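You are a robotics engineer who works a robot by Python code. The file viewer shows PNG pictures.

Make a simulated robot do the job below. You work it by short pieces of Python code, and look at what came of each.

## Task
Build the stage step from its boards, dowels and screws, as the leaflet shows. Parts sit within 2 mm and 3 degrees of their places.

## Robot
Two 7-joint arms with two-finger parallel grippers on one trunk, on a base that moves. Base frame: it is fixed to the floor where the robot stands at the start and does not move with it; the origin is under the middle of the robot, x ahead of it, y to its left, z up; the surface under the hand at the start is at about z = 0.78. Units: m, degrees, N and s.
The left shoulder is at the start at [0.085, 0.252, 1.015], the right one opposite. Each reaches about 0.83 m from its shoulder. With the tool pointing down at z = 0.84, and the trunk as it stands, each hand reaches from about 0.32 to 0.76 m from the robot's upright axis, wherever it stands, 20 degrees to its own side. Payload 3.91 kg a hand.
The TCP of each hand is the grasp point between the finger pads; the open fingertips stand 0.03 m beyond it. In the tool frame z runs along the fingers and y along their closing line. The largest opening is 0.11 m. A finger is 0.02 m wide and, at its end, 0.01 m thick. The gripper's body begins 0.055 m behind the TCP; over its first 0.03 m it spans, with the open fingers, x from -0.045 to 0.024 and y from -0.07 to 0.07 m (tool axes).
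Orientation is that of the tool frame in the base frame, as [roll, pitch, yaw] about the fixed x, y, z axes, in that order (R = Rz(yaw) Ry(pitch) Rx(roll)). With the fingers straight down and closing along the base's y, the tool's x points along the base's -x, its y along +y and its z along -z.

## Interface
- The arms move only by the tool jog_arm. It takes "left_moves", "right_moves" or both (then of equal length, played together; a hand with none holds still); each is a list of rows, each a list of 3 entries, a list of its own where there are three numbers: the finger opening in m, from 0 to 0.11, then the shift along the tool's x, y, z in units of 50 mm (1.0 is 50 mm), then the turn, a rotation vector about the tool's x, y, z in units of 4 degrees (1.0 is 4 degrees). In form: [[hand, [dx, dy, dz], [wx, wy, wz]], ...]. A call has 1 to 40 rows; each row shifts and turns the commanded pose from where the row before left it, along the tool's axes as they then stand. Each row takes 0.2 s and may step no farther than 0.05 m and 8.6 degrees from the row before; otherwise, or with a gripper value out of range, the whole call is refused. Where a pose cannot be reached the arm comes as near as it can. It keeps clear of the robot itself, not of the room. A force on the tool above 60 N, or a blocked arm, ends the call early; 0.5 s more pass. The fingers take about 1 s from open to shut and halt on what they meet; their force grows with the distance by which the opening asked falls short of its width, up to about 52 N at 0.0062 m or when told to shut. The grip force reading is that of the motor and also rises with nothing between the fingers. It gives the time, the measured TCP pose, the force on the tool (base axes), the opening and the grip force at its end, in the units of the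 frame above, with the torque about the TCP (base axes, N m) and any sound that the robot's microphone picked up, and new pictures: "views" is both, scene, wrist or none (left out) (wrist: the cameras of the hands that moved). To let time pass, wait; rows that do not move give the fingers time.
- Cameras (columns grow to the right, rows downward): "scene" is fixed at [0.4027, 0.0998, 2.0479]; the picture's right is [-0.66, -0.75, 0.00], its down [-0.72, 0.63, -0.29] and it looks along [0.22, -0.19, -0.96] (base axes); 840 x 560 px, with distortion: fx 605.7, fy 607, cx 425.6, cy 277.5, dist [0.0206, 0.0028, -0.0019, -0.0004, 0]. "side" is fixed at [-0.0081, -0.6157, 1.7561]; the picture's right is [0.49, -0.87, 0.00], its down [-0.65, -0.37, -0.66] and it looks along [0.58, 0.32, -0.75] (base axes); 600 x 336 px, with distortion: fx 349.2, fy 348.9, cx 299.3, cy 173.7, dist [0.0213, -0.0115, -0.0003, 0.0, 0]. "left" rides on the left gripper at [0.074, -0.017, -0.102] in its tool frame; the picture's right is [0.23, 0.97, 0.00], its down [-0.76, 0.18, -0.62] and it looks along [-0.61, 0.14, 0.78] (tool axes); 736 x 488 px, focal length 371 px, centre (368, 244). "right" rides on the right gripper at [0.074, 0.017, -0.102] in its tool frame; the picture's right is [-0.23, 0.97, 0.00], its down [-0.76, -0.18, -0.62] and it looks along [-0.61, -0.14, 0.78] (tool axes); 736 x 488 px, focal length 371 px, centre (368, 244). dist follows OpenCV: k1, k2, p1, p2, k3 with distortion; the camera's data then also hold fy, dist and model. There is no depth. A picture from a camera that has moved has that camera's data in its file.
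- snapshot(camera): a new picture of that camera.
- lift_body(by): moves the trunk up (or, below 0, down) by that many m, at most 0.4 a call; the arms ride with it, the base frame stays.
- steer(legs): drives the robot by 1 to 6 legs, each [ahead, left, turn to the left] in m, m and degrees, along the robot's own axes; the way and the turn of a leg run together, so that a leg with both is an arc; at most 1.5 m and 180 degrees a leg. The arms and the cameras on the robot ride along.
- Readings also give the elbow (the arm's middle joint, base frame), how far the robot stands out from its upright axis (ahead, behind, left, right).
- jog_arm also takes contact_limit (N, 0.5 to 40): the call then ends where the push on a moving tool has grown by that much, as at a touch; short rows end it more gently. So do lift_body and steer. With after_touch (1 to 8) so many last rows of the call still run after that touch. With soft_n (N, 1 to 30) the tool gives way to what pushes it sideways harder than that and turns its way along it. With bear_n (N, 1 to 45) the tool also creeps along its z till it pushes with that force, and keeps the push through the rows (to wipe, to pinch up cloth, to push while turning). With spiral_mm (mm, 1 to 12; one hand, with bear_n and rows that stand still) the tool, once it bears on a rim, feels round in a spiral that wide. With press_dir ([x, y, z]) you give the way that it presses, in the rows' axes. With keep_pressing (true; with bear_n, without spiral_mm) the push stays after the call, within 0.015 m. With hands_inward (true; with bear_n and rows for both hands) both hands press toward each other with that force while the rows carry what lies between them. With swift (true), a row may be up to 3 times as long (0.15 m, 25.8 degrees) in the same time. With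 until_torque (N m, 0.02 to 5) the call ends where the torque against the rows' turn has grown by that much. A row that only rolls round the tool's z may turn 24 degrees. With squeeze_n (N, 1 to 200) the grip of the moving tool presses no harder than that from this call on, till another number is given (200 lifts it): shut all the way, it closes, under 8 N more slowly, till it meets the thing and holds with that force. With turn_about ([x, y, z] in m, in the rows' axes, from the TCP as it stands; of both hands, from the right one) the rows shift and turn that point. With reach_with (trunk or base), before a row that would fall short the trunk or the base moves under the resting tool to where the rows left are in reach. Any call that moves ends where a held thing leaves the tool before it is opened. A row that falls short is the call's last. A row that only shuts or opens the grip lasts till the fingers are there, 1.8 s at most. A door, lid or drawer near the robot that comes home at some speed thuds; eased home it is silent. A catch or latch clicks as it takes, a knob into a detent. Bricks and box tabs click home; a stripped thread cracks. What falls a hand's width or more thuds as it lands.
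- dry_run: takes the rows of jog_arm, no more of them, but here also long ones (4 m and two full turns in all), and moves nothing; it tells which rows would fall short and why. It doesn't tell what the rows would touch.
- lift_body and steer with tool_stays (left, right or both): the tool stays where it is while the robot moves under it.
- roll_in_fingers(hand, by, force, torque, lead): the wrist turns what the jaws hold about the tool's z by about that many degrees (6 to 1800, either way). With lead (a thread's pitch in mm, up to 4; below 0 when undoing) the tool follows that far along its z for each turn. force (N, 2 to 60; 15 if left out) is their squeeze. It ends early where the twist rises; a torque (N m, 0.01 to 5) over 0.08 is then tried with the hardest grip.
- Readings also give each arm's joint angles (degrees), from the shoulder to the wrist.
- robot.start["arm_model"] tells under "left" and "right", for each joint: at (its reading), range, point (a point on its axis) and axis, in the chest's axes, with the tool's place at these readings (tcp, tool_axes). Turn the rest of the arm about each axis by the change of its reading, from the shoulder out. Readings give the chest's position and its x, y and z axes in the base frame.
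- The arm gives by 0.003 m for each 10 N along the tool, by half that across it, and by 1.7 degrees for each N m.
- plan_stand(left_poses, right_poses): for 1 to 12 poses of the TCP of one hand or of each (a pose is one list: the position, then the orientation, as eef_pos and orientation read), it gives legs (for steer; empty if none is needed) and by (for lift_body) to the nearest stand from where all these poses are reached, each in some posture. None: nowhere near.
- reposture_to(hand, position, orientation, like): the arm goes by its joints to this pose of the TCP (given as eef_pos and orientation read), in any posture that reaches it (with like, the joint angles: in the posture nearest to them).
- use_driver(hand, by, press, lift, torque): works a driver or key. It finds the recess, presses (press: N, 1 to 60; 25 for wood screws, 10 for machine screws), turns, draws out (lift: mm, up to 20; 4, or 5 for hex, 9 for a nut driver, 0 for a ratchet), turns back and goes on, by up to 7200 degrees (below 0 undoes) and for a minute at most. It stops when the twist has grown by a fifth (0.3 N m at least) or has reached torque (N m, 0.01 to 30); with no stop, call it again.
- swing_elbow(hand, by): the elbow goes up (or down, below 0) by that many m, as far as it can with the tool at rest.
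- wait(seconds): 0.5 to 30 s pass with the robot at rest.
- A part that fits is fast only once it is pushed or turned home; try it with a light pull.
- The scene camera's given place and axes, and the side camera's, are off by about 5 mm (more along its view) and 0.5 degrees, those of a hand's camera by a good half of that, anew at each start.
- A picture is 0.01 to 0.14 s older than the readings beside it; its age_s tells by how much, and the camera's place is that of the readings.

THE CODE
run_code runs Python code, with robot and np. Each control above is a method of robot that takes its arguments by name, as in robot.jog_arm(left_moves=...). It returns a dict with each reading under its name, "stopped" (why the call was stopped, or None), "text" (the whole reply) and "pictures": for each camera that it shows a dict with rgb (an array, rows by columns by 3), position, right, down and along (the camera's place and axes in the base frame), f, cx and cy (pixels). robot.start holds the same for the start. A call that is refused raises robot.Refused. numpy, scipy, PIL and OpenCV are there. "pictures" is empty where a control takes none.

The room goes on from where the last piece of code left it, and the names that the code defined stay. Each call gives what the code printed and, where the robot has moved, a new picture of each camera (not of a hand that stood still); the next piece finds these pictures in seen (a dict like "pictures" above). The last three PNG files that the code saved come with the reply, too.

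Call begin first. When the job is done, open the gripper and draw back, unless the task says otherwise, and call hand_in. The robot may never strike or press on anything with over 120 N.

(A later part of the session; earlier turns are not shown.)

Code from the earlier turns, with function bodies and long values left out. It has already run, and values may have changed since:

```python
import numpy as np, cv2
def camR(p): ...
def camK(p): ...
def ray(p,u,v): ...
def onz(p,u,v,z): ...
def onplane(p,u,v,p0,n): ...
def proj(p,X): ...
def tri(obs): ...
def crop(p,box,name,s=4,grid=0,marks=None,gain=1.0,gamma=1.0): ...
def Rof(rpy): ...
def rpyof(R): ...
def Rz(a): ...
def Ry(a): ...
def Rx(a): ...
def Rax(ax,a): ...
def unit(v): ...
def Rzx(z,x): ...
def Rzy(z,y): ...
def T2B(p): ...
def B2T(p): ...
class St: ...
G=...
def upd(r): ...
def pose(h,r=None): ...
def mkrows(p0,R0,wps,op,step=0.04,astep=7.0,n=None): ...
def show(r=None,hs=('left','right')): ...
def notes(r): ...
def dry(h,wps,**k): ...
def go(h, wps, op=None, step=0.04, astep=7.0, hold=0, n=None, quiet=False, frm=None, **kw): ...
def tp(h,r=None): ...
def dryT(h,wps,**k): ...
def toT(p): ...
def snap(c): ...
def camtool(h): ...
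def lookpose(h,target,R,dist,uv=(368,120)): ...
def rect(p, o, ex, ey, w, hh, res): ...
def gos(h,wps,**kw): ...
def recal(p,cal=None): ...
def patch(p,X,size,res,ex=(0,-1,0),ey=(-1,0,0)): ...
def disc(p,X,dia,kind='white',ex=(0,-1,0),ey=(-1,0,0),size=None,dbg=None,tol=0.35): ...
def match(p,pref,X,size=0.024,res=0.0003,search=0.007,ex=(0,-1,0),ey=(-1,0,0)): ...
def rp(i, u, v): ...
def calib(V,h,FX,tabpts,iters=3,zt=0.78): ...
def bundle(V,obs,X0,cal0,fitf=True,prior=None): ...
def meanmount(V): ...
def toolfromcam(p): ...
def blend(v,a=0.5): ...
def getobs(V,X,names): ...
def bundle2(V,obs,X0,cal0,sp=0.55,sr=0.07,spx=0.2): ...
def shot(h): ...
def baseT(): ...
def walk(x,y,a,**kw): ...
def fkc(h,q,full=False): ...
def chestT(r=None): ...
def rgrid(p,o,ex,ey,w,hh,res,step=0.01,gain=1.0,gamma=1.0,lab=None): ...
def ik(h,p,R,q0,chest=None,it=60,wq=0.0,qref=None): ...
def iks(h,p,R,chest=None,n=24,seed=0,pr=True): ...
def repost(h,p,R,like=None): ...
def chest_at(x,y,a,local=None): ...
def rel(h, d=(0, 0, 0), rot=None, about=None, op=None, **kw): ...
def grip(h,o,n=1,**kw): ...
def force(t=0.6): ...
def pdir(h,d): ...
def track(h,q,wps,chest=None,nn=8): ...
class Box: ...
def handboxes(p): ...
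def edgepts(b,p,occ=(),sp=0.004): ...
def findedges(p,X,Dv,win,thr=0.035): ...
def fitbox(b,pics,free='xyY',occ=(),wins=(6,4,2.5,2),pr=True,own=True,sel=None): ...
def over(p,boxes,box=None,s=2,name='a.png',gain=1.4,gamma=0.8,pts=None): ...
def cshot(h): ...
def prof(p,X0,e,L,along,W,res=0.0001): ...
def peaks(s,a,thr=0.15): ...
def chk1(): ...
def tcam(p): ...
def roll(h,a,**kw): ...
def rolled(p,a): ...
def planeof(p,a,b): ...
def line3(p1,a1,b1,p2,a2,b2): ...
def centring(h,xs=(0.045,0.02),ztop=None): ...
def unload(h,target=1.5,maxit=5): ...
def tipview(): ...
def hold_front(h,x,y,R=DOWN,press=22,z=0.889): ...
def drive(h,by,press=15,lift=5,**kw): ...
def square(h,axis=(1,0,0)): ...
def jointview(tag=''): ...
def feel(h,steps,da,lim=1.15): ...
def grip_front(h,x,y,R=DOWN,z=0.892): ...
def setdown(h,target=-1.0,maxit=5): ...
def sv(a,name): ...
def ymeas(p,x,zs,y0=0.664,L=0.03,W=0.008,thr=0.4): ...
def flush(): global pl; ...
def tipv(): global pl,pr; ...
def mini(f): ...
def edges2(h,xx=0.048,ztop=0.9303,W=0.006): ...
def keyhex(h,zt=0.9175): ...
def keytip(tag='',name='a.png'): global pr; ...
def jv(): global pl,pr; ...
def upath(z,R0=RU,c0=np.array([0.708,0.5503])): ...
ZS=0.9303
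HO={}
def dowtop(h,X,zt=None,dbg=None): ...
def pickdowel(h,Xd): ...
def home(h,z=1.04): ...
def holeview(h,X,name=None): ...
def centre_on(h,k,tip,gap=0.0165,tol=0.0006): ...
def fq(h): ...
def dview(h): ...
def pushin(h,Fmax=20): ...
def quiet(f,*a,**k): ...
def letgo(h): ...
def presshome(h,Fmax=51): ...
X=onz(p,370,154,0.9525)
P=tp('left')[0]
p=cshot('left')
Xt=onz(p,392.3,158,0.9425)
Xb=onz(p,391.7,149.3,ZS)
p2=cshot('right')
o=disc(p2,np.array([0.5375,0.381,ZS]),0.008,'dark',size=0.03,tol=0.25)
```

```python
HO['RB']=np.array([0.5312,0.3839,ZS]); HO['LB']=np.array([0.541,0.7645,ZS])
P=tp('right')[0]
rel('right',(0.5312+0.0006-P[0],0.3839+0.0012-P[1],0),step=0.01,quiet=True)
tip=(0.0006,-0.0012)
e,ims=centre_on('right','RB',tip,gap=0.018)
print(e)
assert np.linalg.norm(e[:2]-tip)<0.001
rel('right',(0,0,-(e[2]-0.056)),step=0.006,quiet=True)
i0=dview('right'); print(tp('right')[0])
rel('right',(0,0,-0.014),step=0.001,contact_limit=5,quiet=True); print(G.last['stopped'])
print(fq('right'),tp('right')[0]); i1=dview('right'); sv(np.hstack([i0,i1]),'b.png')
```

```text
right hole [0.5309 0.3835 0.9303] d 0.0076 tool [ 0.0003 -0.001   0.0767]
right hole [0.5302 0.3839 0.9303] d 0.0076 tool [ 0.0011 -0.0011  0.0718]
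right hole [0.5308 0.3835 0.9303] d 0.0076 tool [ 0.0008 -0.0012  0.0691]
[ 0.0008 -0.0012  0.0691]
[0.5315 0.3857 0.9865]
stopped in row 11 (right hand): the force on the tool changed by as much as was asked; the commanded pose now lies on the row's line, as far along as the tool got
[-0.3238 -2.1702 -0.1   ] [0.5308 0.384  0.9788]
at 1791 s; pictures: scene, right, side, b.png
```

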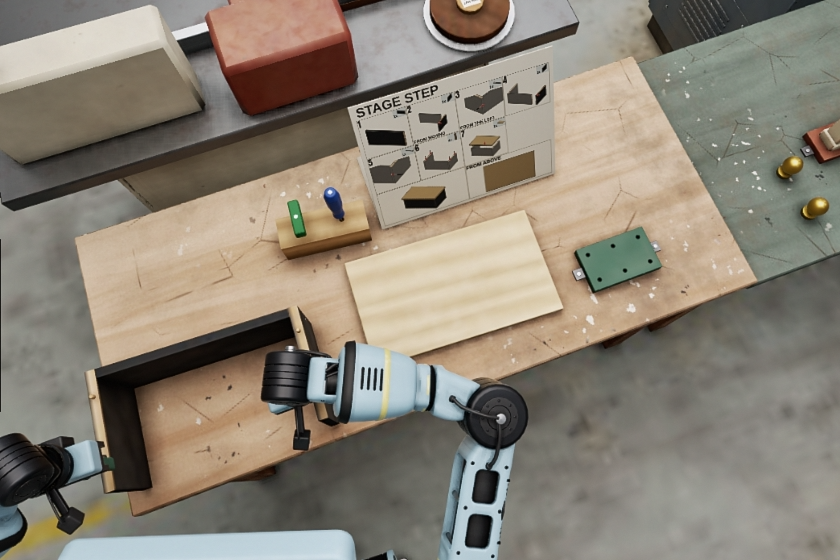

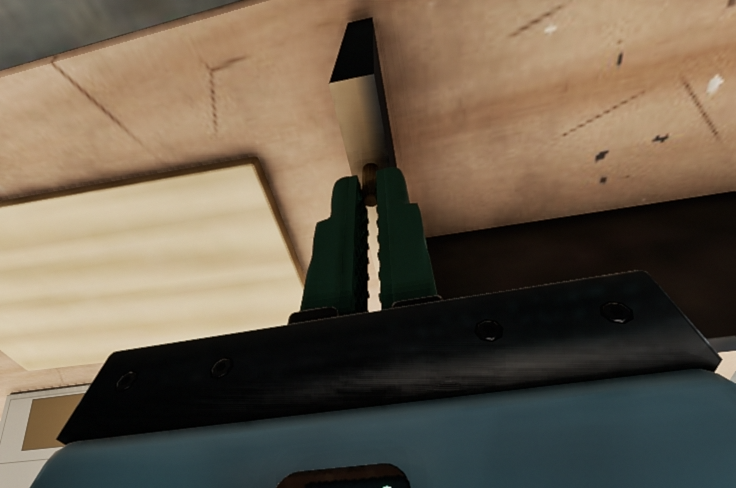

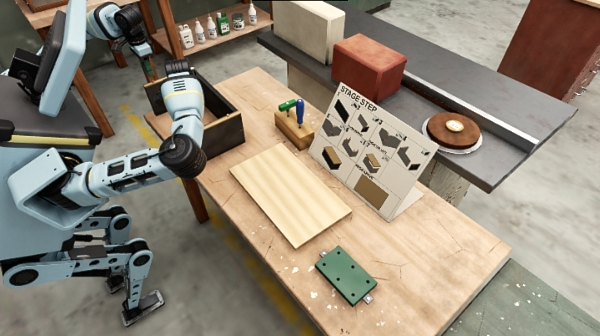

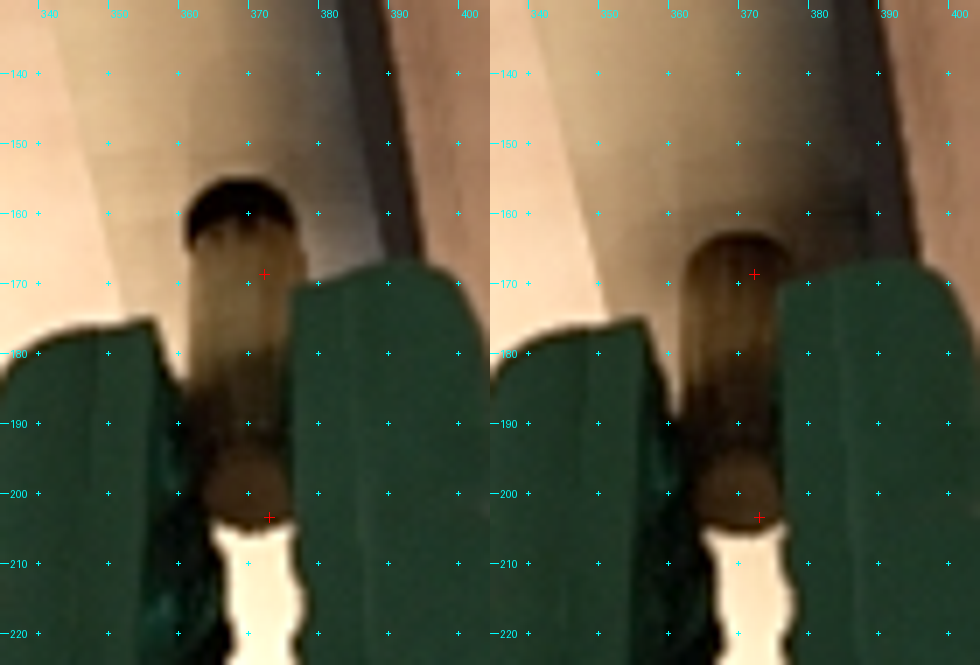

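```python
F,P=pushin('right',18)
p=letgo('right'); print(tp('right')[0])
```

```text
0 [0.5325 0.3859 0.9766] [-0.9769 -1.8639  1.04  ]
1 [0.5306 0.3841 0.9747] [ 0.409  -1.4283  1.76  ]
2 [0.5301 0.3846 0.9745] [-0.0456 -0.6066  3.16  ]
3 [0.5315 0.3851 0.9721] [ 0.0071 -0.158   4.84  ]
4 [0.5297 0.3859 0.9712] [-0.9053 -2.1899  4.65  ]
5 [0.5316 0.3855 0.9687] [-0.7351 -2.1031  7.03  ]
6 [0.5309 0.3853 0.9658] [-0.4496  0.92    4.32  ]
[-0.4959  0.2595 -2.14  ]
[-0.2822 -0.1298  0.48  ]
[0.5318 0.3849 1.0031]
at 1805 s; pictures: scene, right, side, a.png
```

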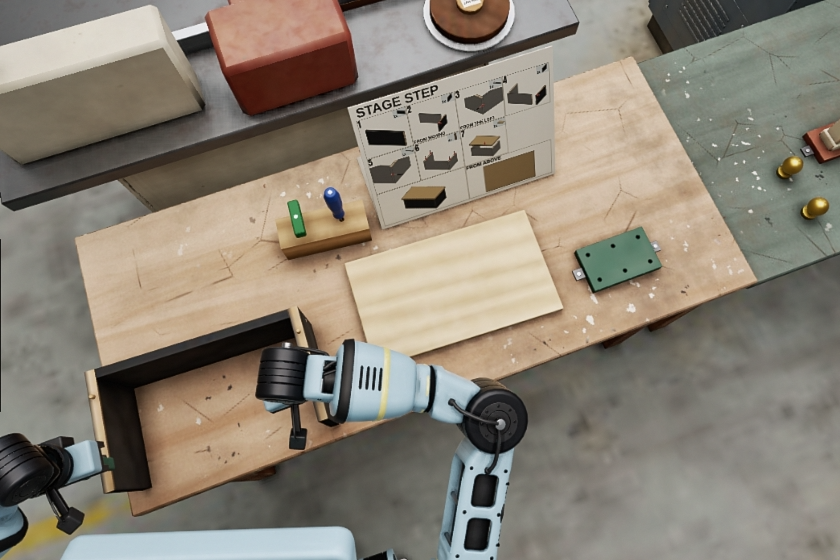

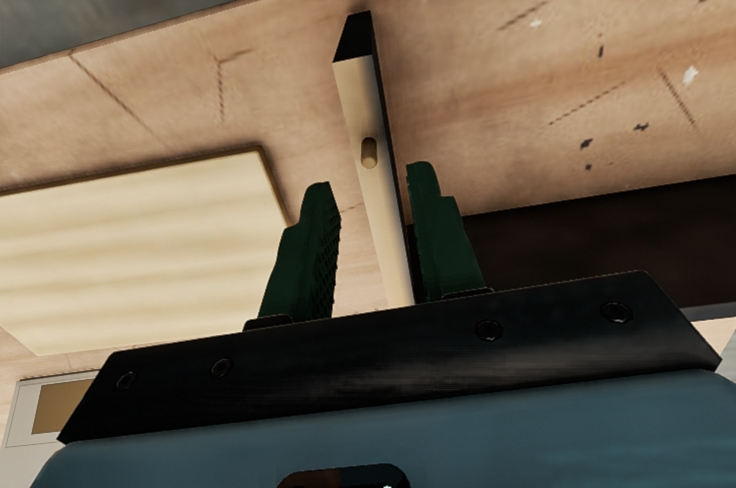

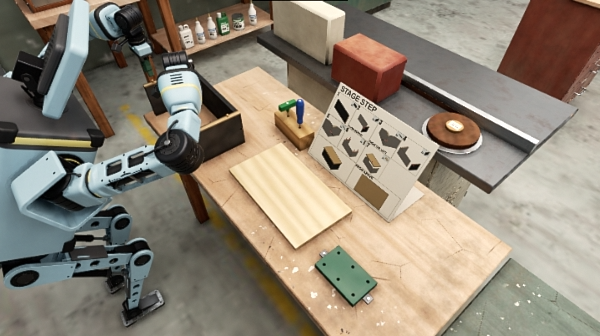

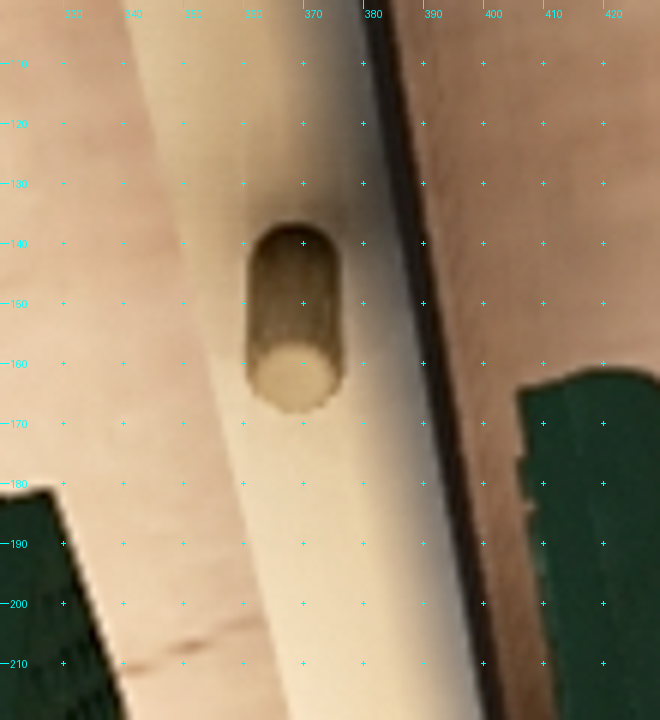

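```python
X=onz(p,368.7,162.3,0.9525); e=(X-p['tool'][0])@p['tool'][1]; print(X,e,onz(p,368.3,143.3,ZS))
R=tp('right')[1]
rel('right',R@[e[0],e[1]+0.001,0],quiet=True)
quiet(grip,'right',0.0,n=2,squeeze_n=200)
rel('right',(0,0,0.991-tp('right')[0][2]),step=0.01,quiet=True)
sv(dview('right'),'a.png')
rel('right',(0,0,-0.016),step=0.002,contact_limit=3,quiet=True); print(G.last['stopped'])
P0=tp('right')[0]; print('touch',P0,fq('right'))
for f in (20,30):
    r=quiet(grip,'right',0.0,n=10,bear_n=f,keep_pressing=True)
    print(f,tp('right')[0],fq('right'),G.last['stopped'])
print(G.last['text'][-600:])
```

```text
[0.5291 0.3837 0.9525] [ 0.0027 -0.0011  0.0517] [0.5294 0.3834 0.9303]
stopped in row 7 (right hand): the force on the tool changed by as much as was asked; the commanded pose now lies on the row's line, as far along as the tool got
touch [0.5281 0.3858 0.9838] [ 0.2017 -0.0511 -0.06  ]
20 [0.5265 0.3855 0.9804] [ 0.1388 -0.6965 19.31  ] None
30 [0.5289 0.3851 0.9755] [ 1.9673 -0.8837 28.71  ] None
right_orientation: [179.7, 0.7, 158.8]
right_ft_force: [-1.0, -0.7, 29.0]
right_mean force: [1.52, -1.53, 28.71]
right_still pressing with: 30
right_torque: [0.05, 0.03, 0.07]
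right_gripper_width: 0.0
right_finger_force: 38.7
right_joint angles: [141.7, 37.5, -86.2, 102.7, 105.9, -100.0, 67.4]
right_elbow: [0.4017, -0.0298, 1.1015]
trunk travel left (down, up): [-0.277, 0.238]
robot x, y, heading: [0.2236, 0.5003, -20.8]
stands out: [0.555, 0.32, 0.517, 0.496]
chest position: [0.2855, 0.4768, 1.0277]
chest axes: [[0.7679, -0.2926, -0.5699], [0.3558, 0.9345, -0.0004], [0.5327, -0.2025, 0.8217]]
at 1815 s; pictures: scene, right, side, a.png
```

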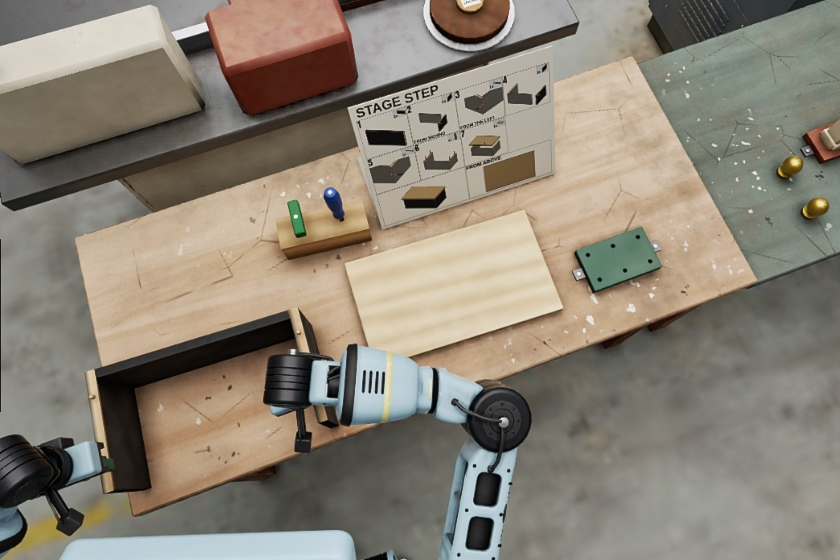

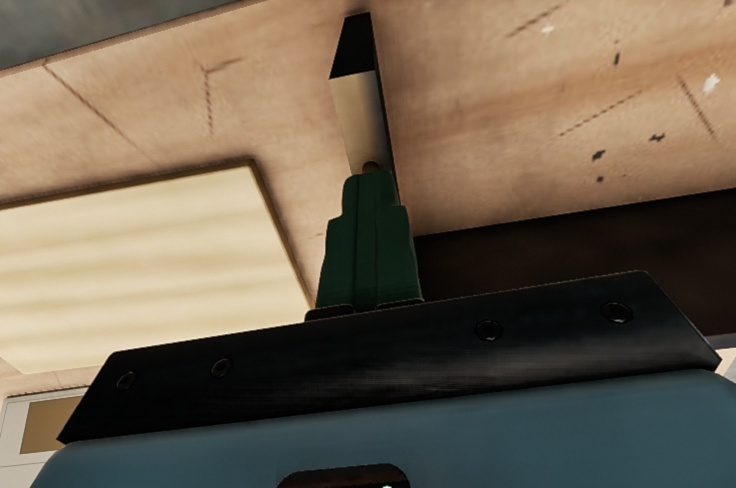

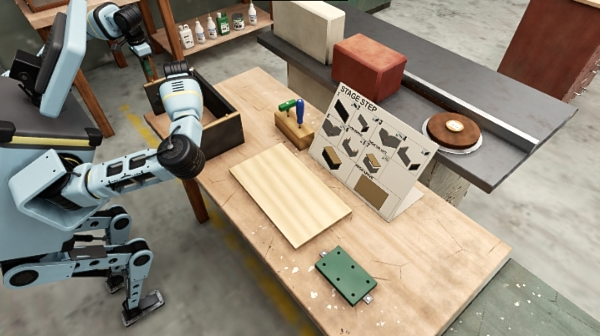

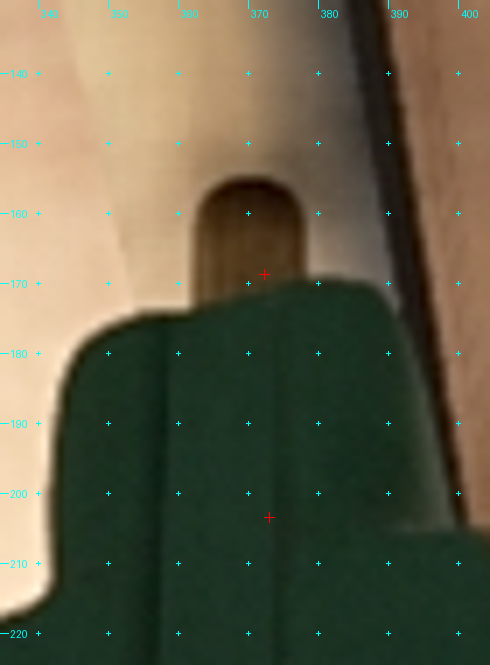

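```python
p=cshot('right'); t=tcam(p)
a=np.linspace(0,2*np.pi,13)
zz=tp('right')[0][2]-ZS
ring=np.stack([0.004*np.cos(a),0.004*np.sin(a)-0.001,np.full(13,zz)],1)
sv(crop(p,(335,130,405,225),None,8,grid=10,gain=1.5,gamma=0.7,marks=proj(t,ring)),'a.png'); print(zz)
```

```text
0.04520000000000002
at 1815 s; pictures: a.png
```

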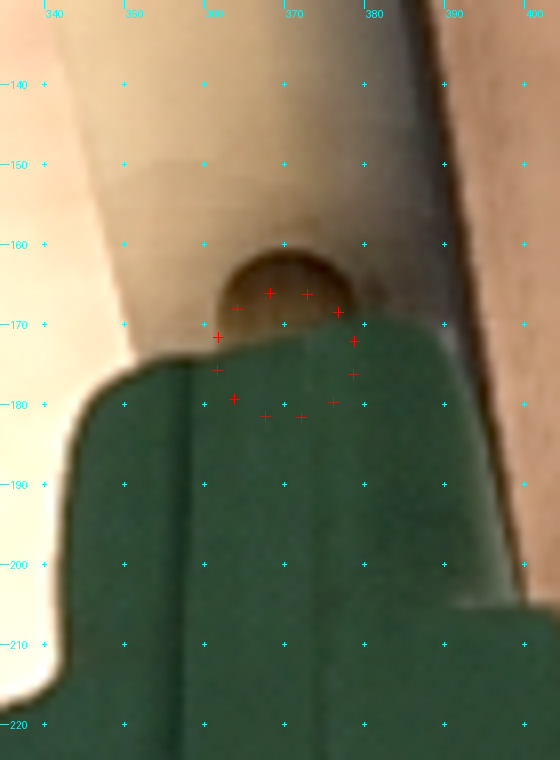

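```python
def ringview(h,y0):
    p=cshot(h); t=tcam(p); a=np.linspace(0,2*np.pi,13); zz=tp(h)[0][2]-ZS
    ring=np.stack([0.004*np.cos(a),0.004*np.sin(a)+y0,np.full(13,zz)],1)
    return np.array(crop(p,(345,140,395,200),None,8,grid=10,gain=1.5,gamma=0.7,marks=proj(t,ring)))
rel('right',(0,0,0.022),step=0.01,quiet=True); print(fq('right'),tp('right')[0]); i0=ringview('right',-0.001)
sv(i0,'a.png')
```

```text
[-0.4294 -0.1648  0.06  ] [0.528  0.3845 0.9829]
at 1817 s; pictures: scene, right, side, a.png
```

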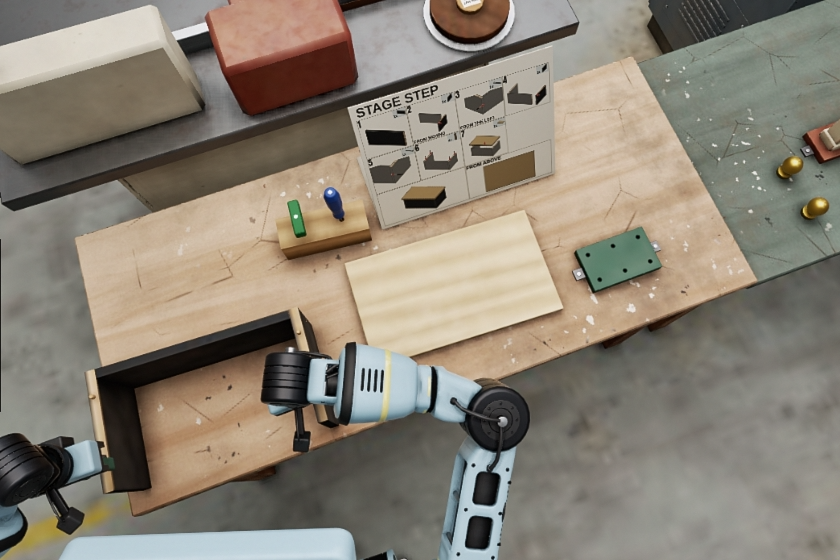

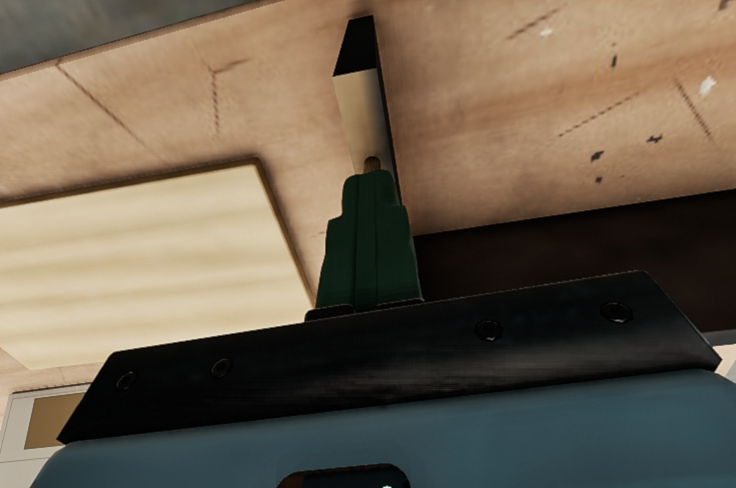

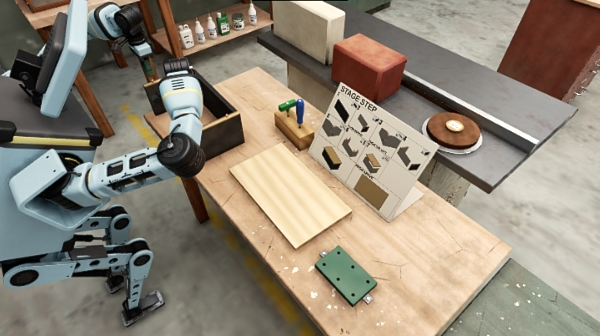

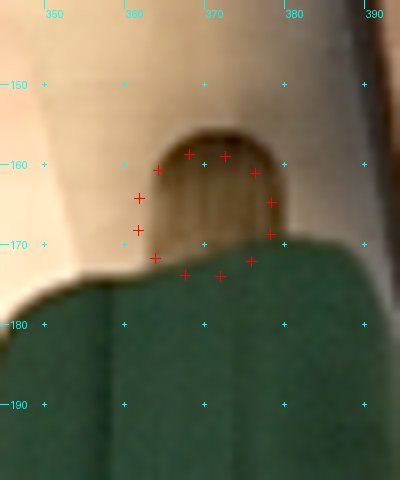

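```python
R=tp('right')[1]
rel('right',R@[0.002,0.0008,0],quiet=True)
rel('right',(0,0,-0.012),step=0.002,contact_limit=3,quiet=True); print(G.last['stopped'],tp('right')[0])
ims=[ringview('right',-0.001)]
quiet(grip,'right',0.0,n=12,bear_n=38,keep_pressing=True); print(tp('right')[0],fq('right'),G.last['stopped']); ims.append(ringview('right',-0.001))
sv(np.hstack(ims),'a.png')
```

```text
stopped in row 6 (right hand): the force on the tool changed by as much as was asked; the commanded pose now lies on the row's line, as far along as the tool got [0.5279 0.3861 0.9757]
[0.5274 0.3884 0.974 ] [ 3.1289  0.1085 39.    ] None
at 1823 s; pictures: scene, right, side, a.png
```

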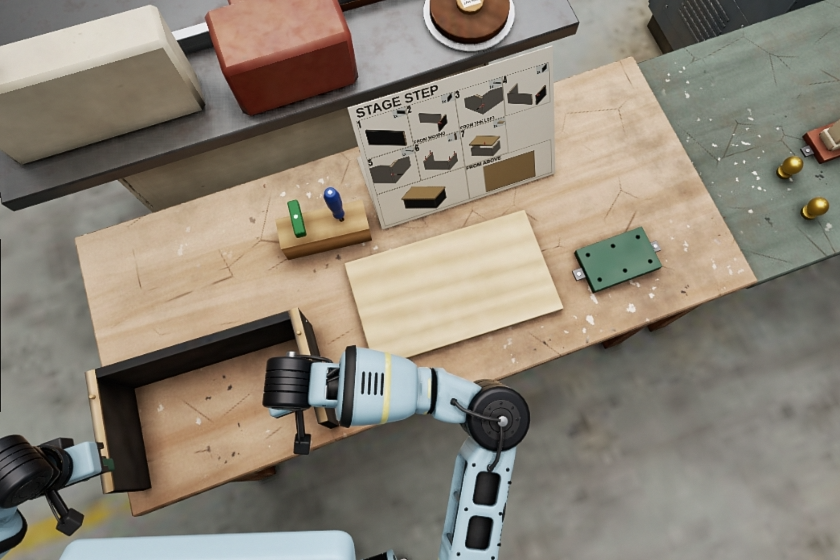

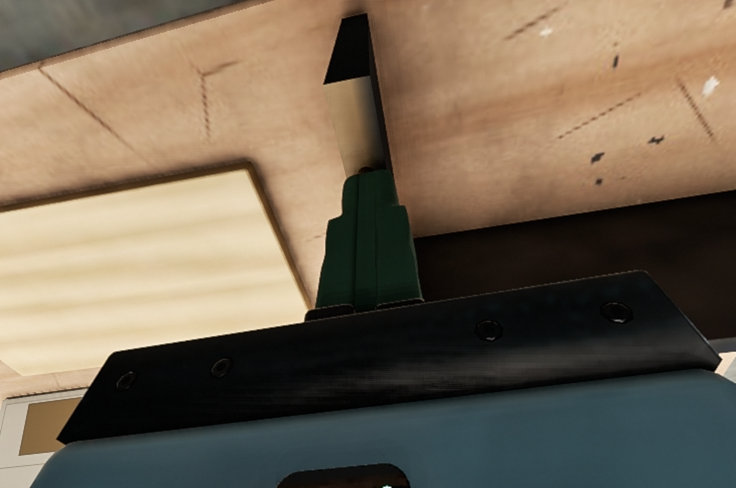

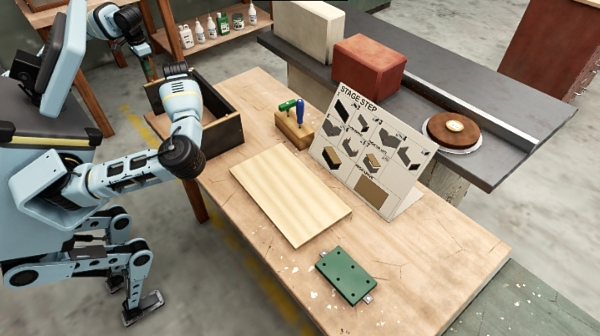

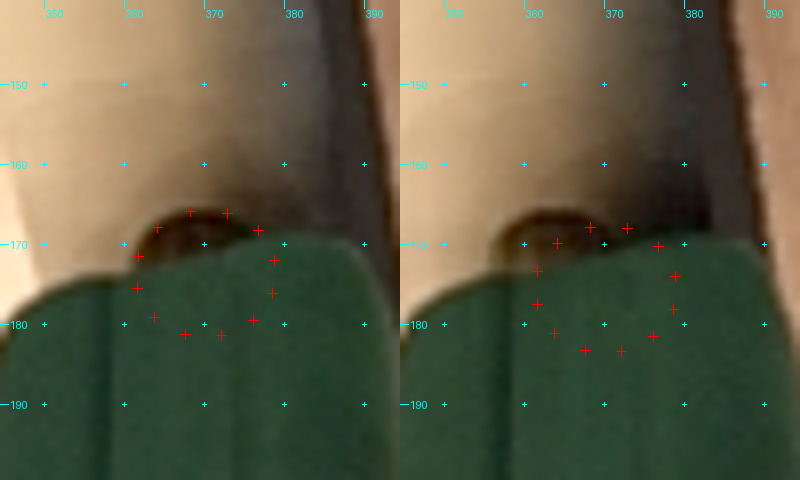

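```python
rel('right',(0,0,0.026),step=0.013,quiet=True); print(fq('right'),tp('right')[0])
P=tp('right')[0]
rel('right',(0.5275-P[0],0.3845-P[1],0),quiet=True)
rel('right',(0,0,-0.014),step=0.002,contact_limit=3,quiet=True); print(G.last['stopped'],tp('right')[0])
ims=[ringview('right',-0.001)]
quiet(grip,'right',0.0,n=10,bear_n=45,keep_pressing=True); print(tp('right')[0],fq('right'),G.last['stopped']); ims.append(ringview('right',-0.001))
sv(np.hstack(ims),'a.png')
```

```text
[-0.1337 -0.2656  0.05  ] [0.5269 0.387  0.9811]
stopped in row 6 (right hand): the force on the tool changed by as much as was asked; the commanded pose now lies on the row's line, as far along as the tool got [0.5268 0.3837 0.9733]
[0.5269 0.3835 0.9711] [-1.8214 -5.4122 45.17  ] None
at 1829 s; pictures: scene, side, a.png
```

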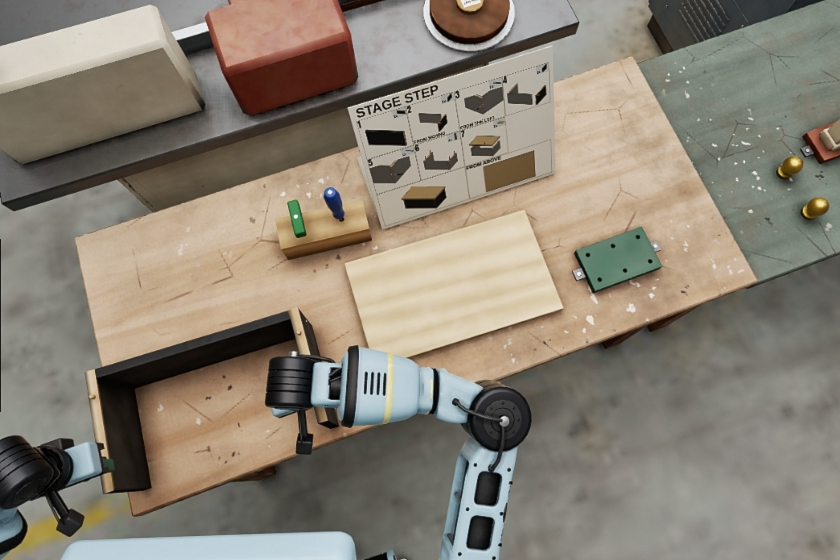

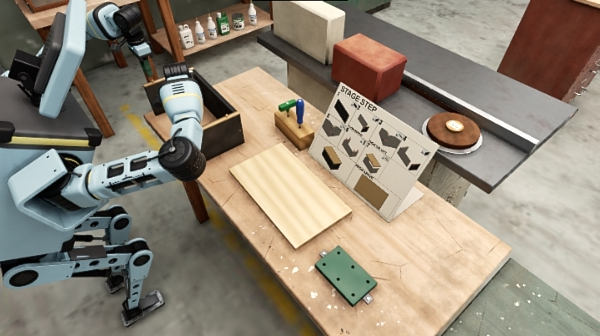

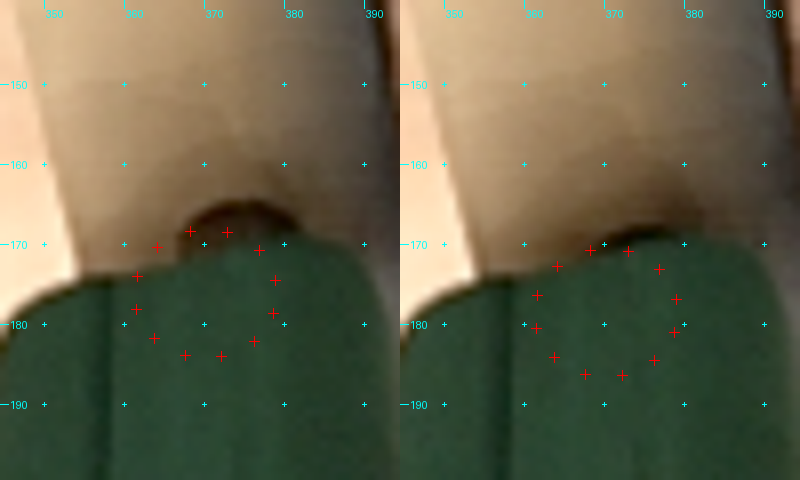

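```python
rel('right',(0,0,0.06),step=0.015,quiet=True); print(fq('right'),tp('right')[0])
quiet(grip,'right',0.03,n=3)
p=cshot('right'); ia=np.array(crop(p,(320,100,430,220),None,6,grid=10,gain=1.2,gamma=0.8))
P=tp('left')[0]
rel('left',(0.541-P[0],0.7645-P[1],1.0-P[2]),step=0.01,quiet=True)
p=cshot('left'); ib=np.array(crop(p,(320,100,430,220),None,6,grid=10,gain=1.2,gamma=0.8,marks=proj(tcam(p),[[0,0,tp('left')[0][2]-ZS],[0,0,tp('left')[0][2]-0.9423]])))
sv(np.hstack([ia,ib]),'a.png'); print(tp('left')[0])
```

```text
[-0.0753  0.1961 -0.18  ] [0.5273 0.3828 1.01  ]
[0.5432 0.7638 1.002 ]
at 1833 s; pictures: scene, right, left, side, a.png
```

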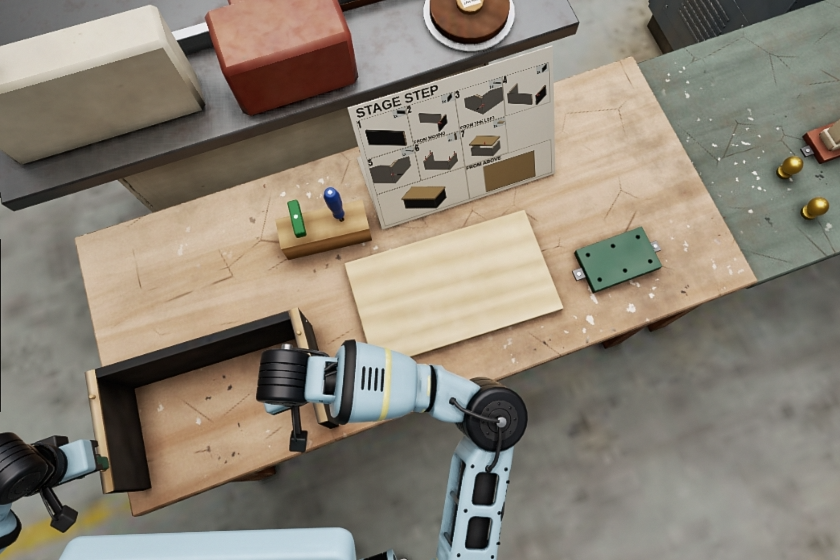

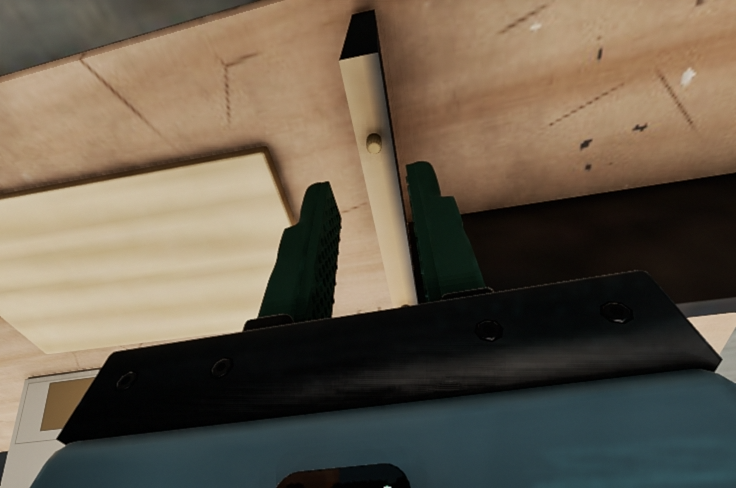

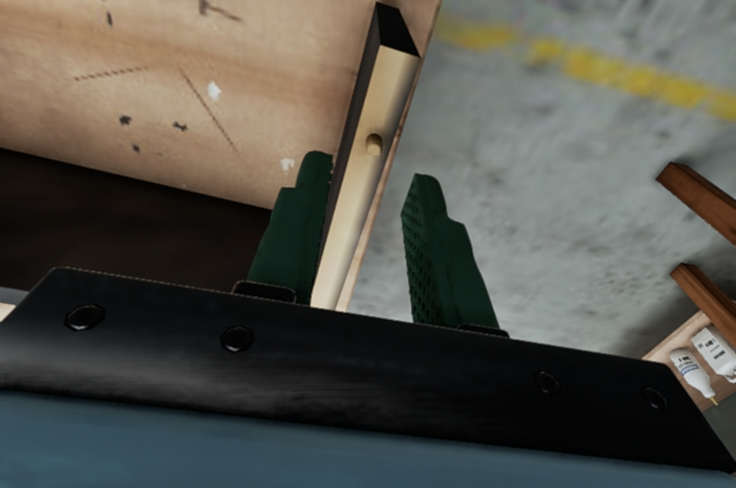

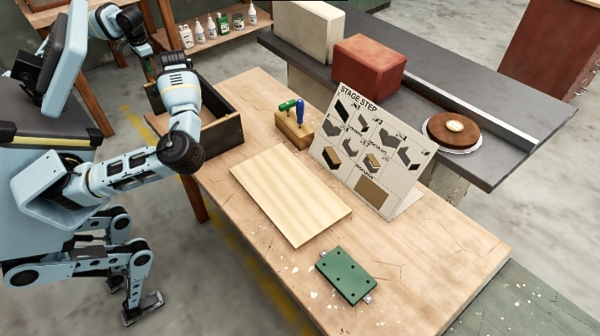

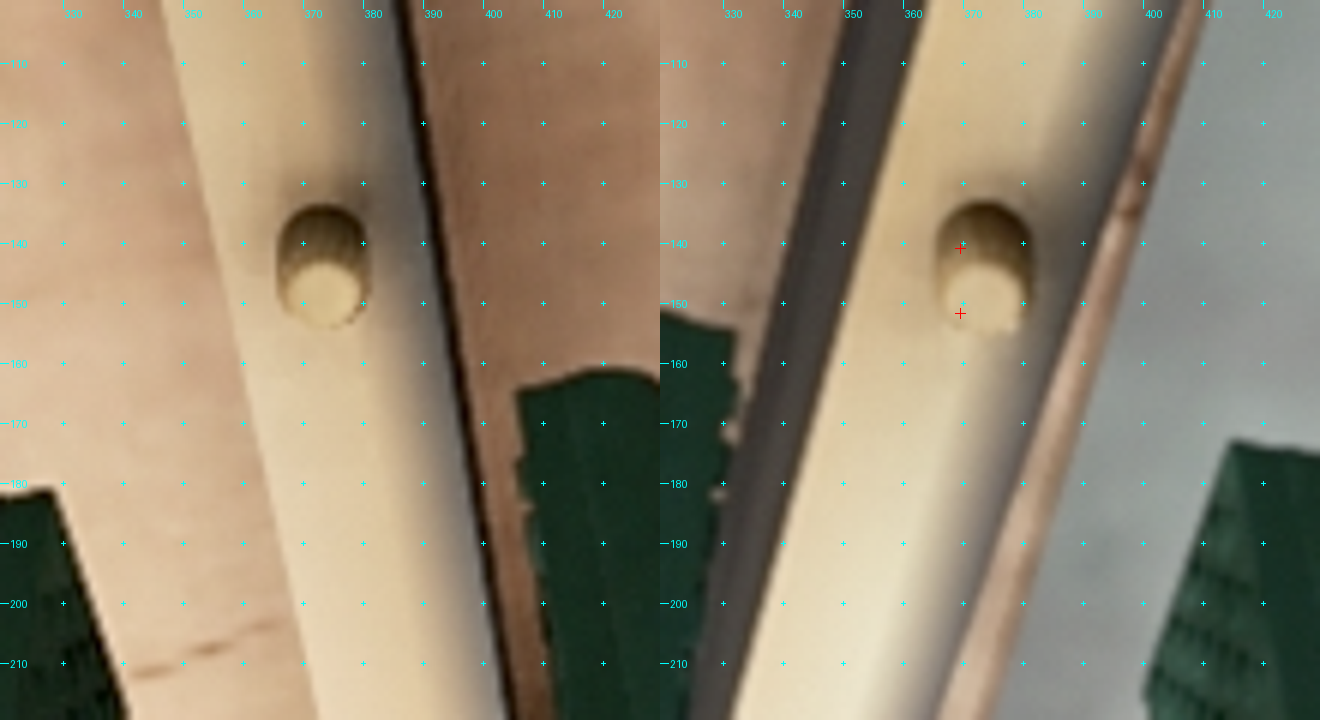

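```python
X=onz(p,373.3,149.5,0.9423); e=(X-p['tool'][0])@p['tool'][1]; print(X,e)
R=tp('left')[1]
rel('left',R@[e[0],e[1],0],quiet=True)
quiet(grip,'left',0.0,n=2,squeeze_n=200)
rel('left',(0,0,0.982-tp('left')[0][2]),step=0.01,quiet=True)
ims=[ringview('left',0)]
rel('left',(0,0,-0.014),step=0.002,contact_limit=3,quiet=True); print(G.last['stopped'],tp('left')[0])
ims.append(ringview('left',0)); sv(np.hstack(ims),'a.png')
```

```text
[0.5412 0.7659 0.9423] [0.0012 0.0014 0.0602]
stopped in row 7 (left hand): the force on the tool changed by as much as was asked; the commanded pose now lies on the row's line, as far along as the tool got [0.5416 0.7655 0.9726]
at 1837 s; pictures: scene, left, side, a.png
```

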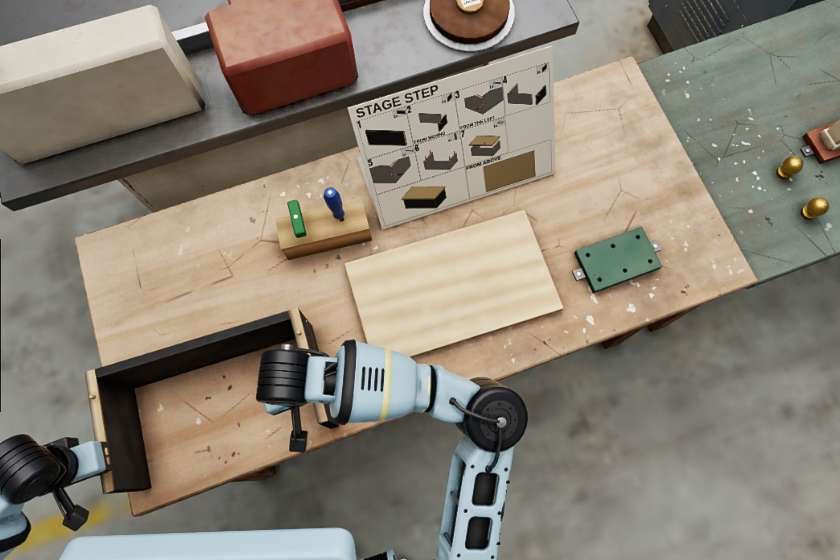

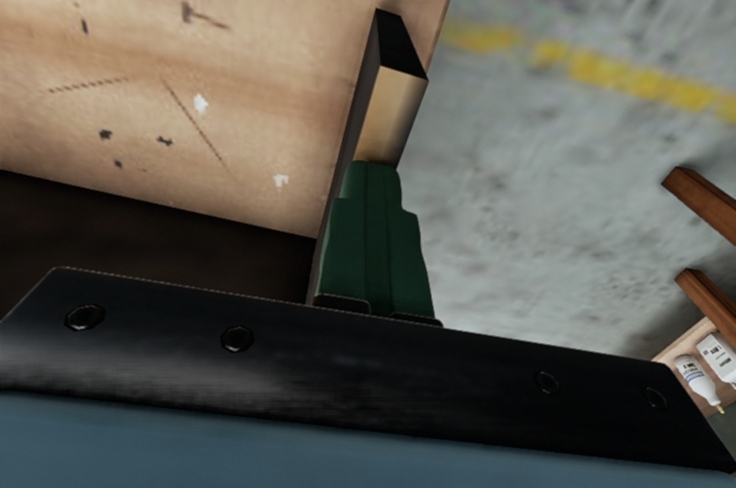

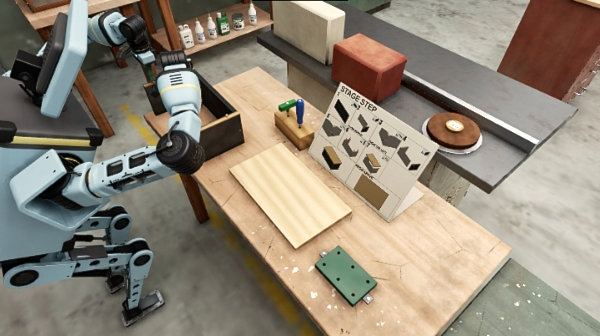

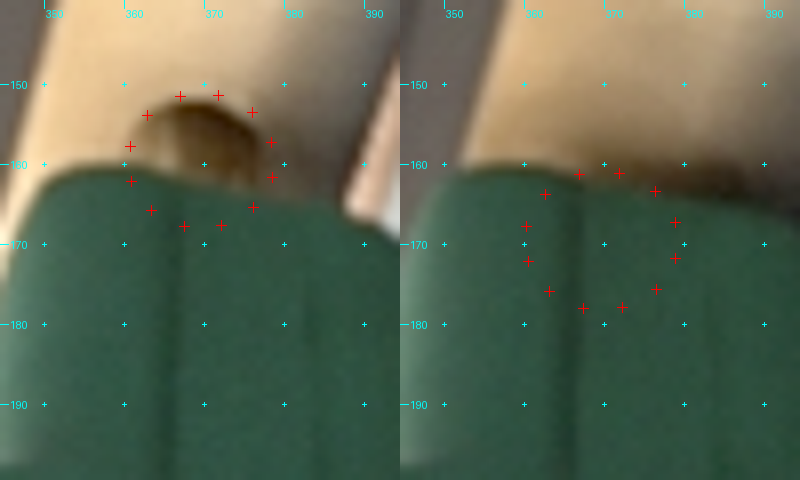

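```python
quiet(grip,'left',0.0,n=9,bear_n=45,keep_pressing=True); print(tp('left')[0],fq('left'),G.last['stopped'])
rel('left',(0,0,0.06),step=0.015,quiet=True); print(fq('left'),tp('left')[0])
quiet(grip,'left',0.03,n=3)
p=cshot('left'); sv(crop(p,(320,100,430,220),None,6,grid=10,gain=1.2,gamma=0.8),'a.png')
```

```text
[0.5371 0.7665 0.9718] [-5.8083  5.5041 46.27  ] stopped (left hand): the force on the tool passed its limit at 117 N (the readings are from after the stop); the commanded pose is now the measured one
[0.1818 0.2519 0.12  ] [0.5395 0.7659 1.031 ]
at 1843 s; hardest force stop 117 N; pictures: scene, left, side, a.png
```

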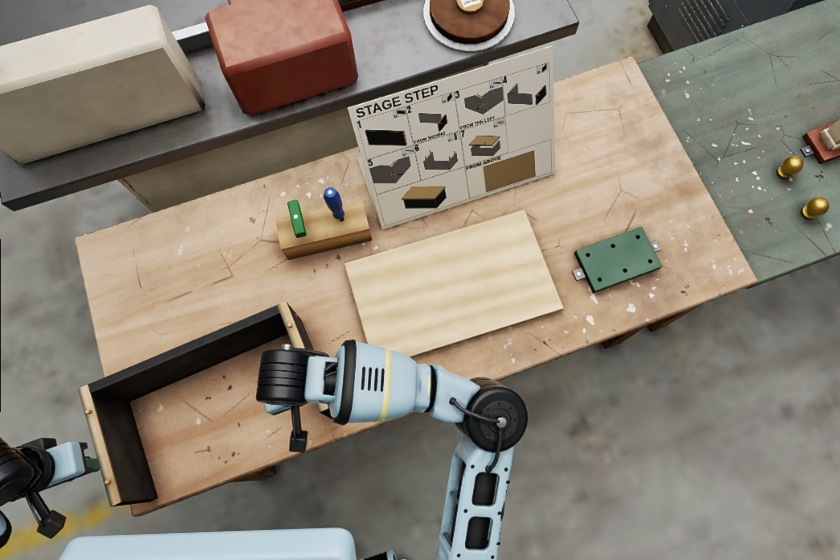

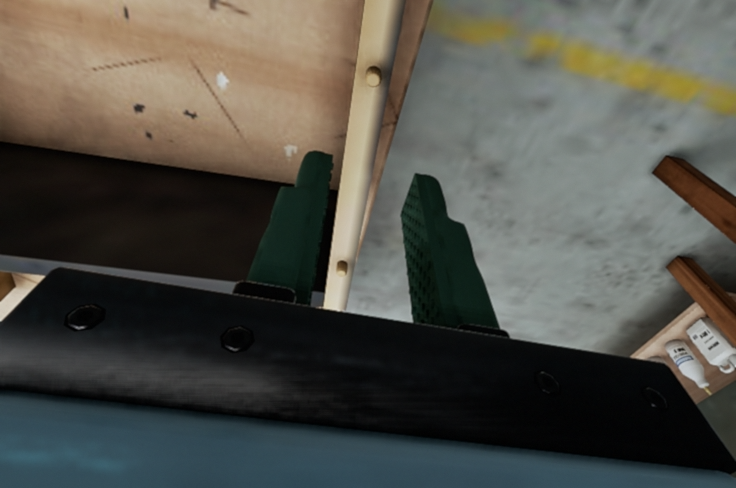

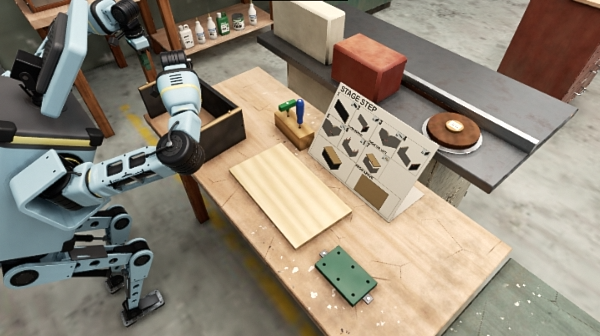

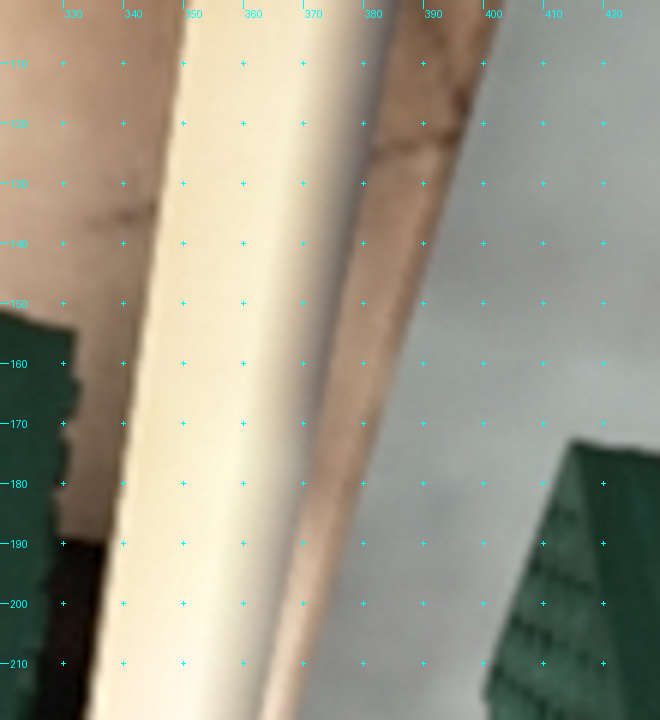

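```python
pl=cshot('left')
sv(crop(pl,(320,40,420,300),None,4,grid=10,gain=1.1,gamma=0.8),'a.png')
rel('right',(0.0,0,0.025),step=0.02,quiet=True)
pr=cshot('right'); sv(crop(pr,(320,40,460,320),None,4,grid=10,gain=1.1,gamma=0.8),'b.png')
print(tp('left')[0],tp('right')[0])
```

```text
[0.5397 0.7659 1.0308] [0.526  0.3848 1.034 ]
at 1844 s; pictures: scene, right, side, a.png, b.png
```

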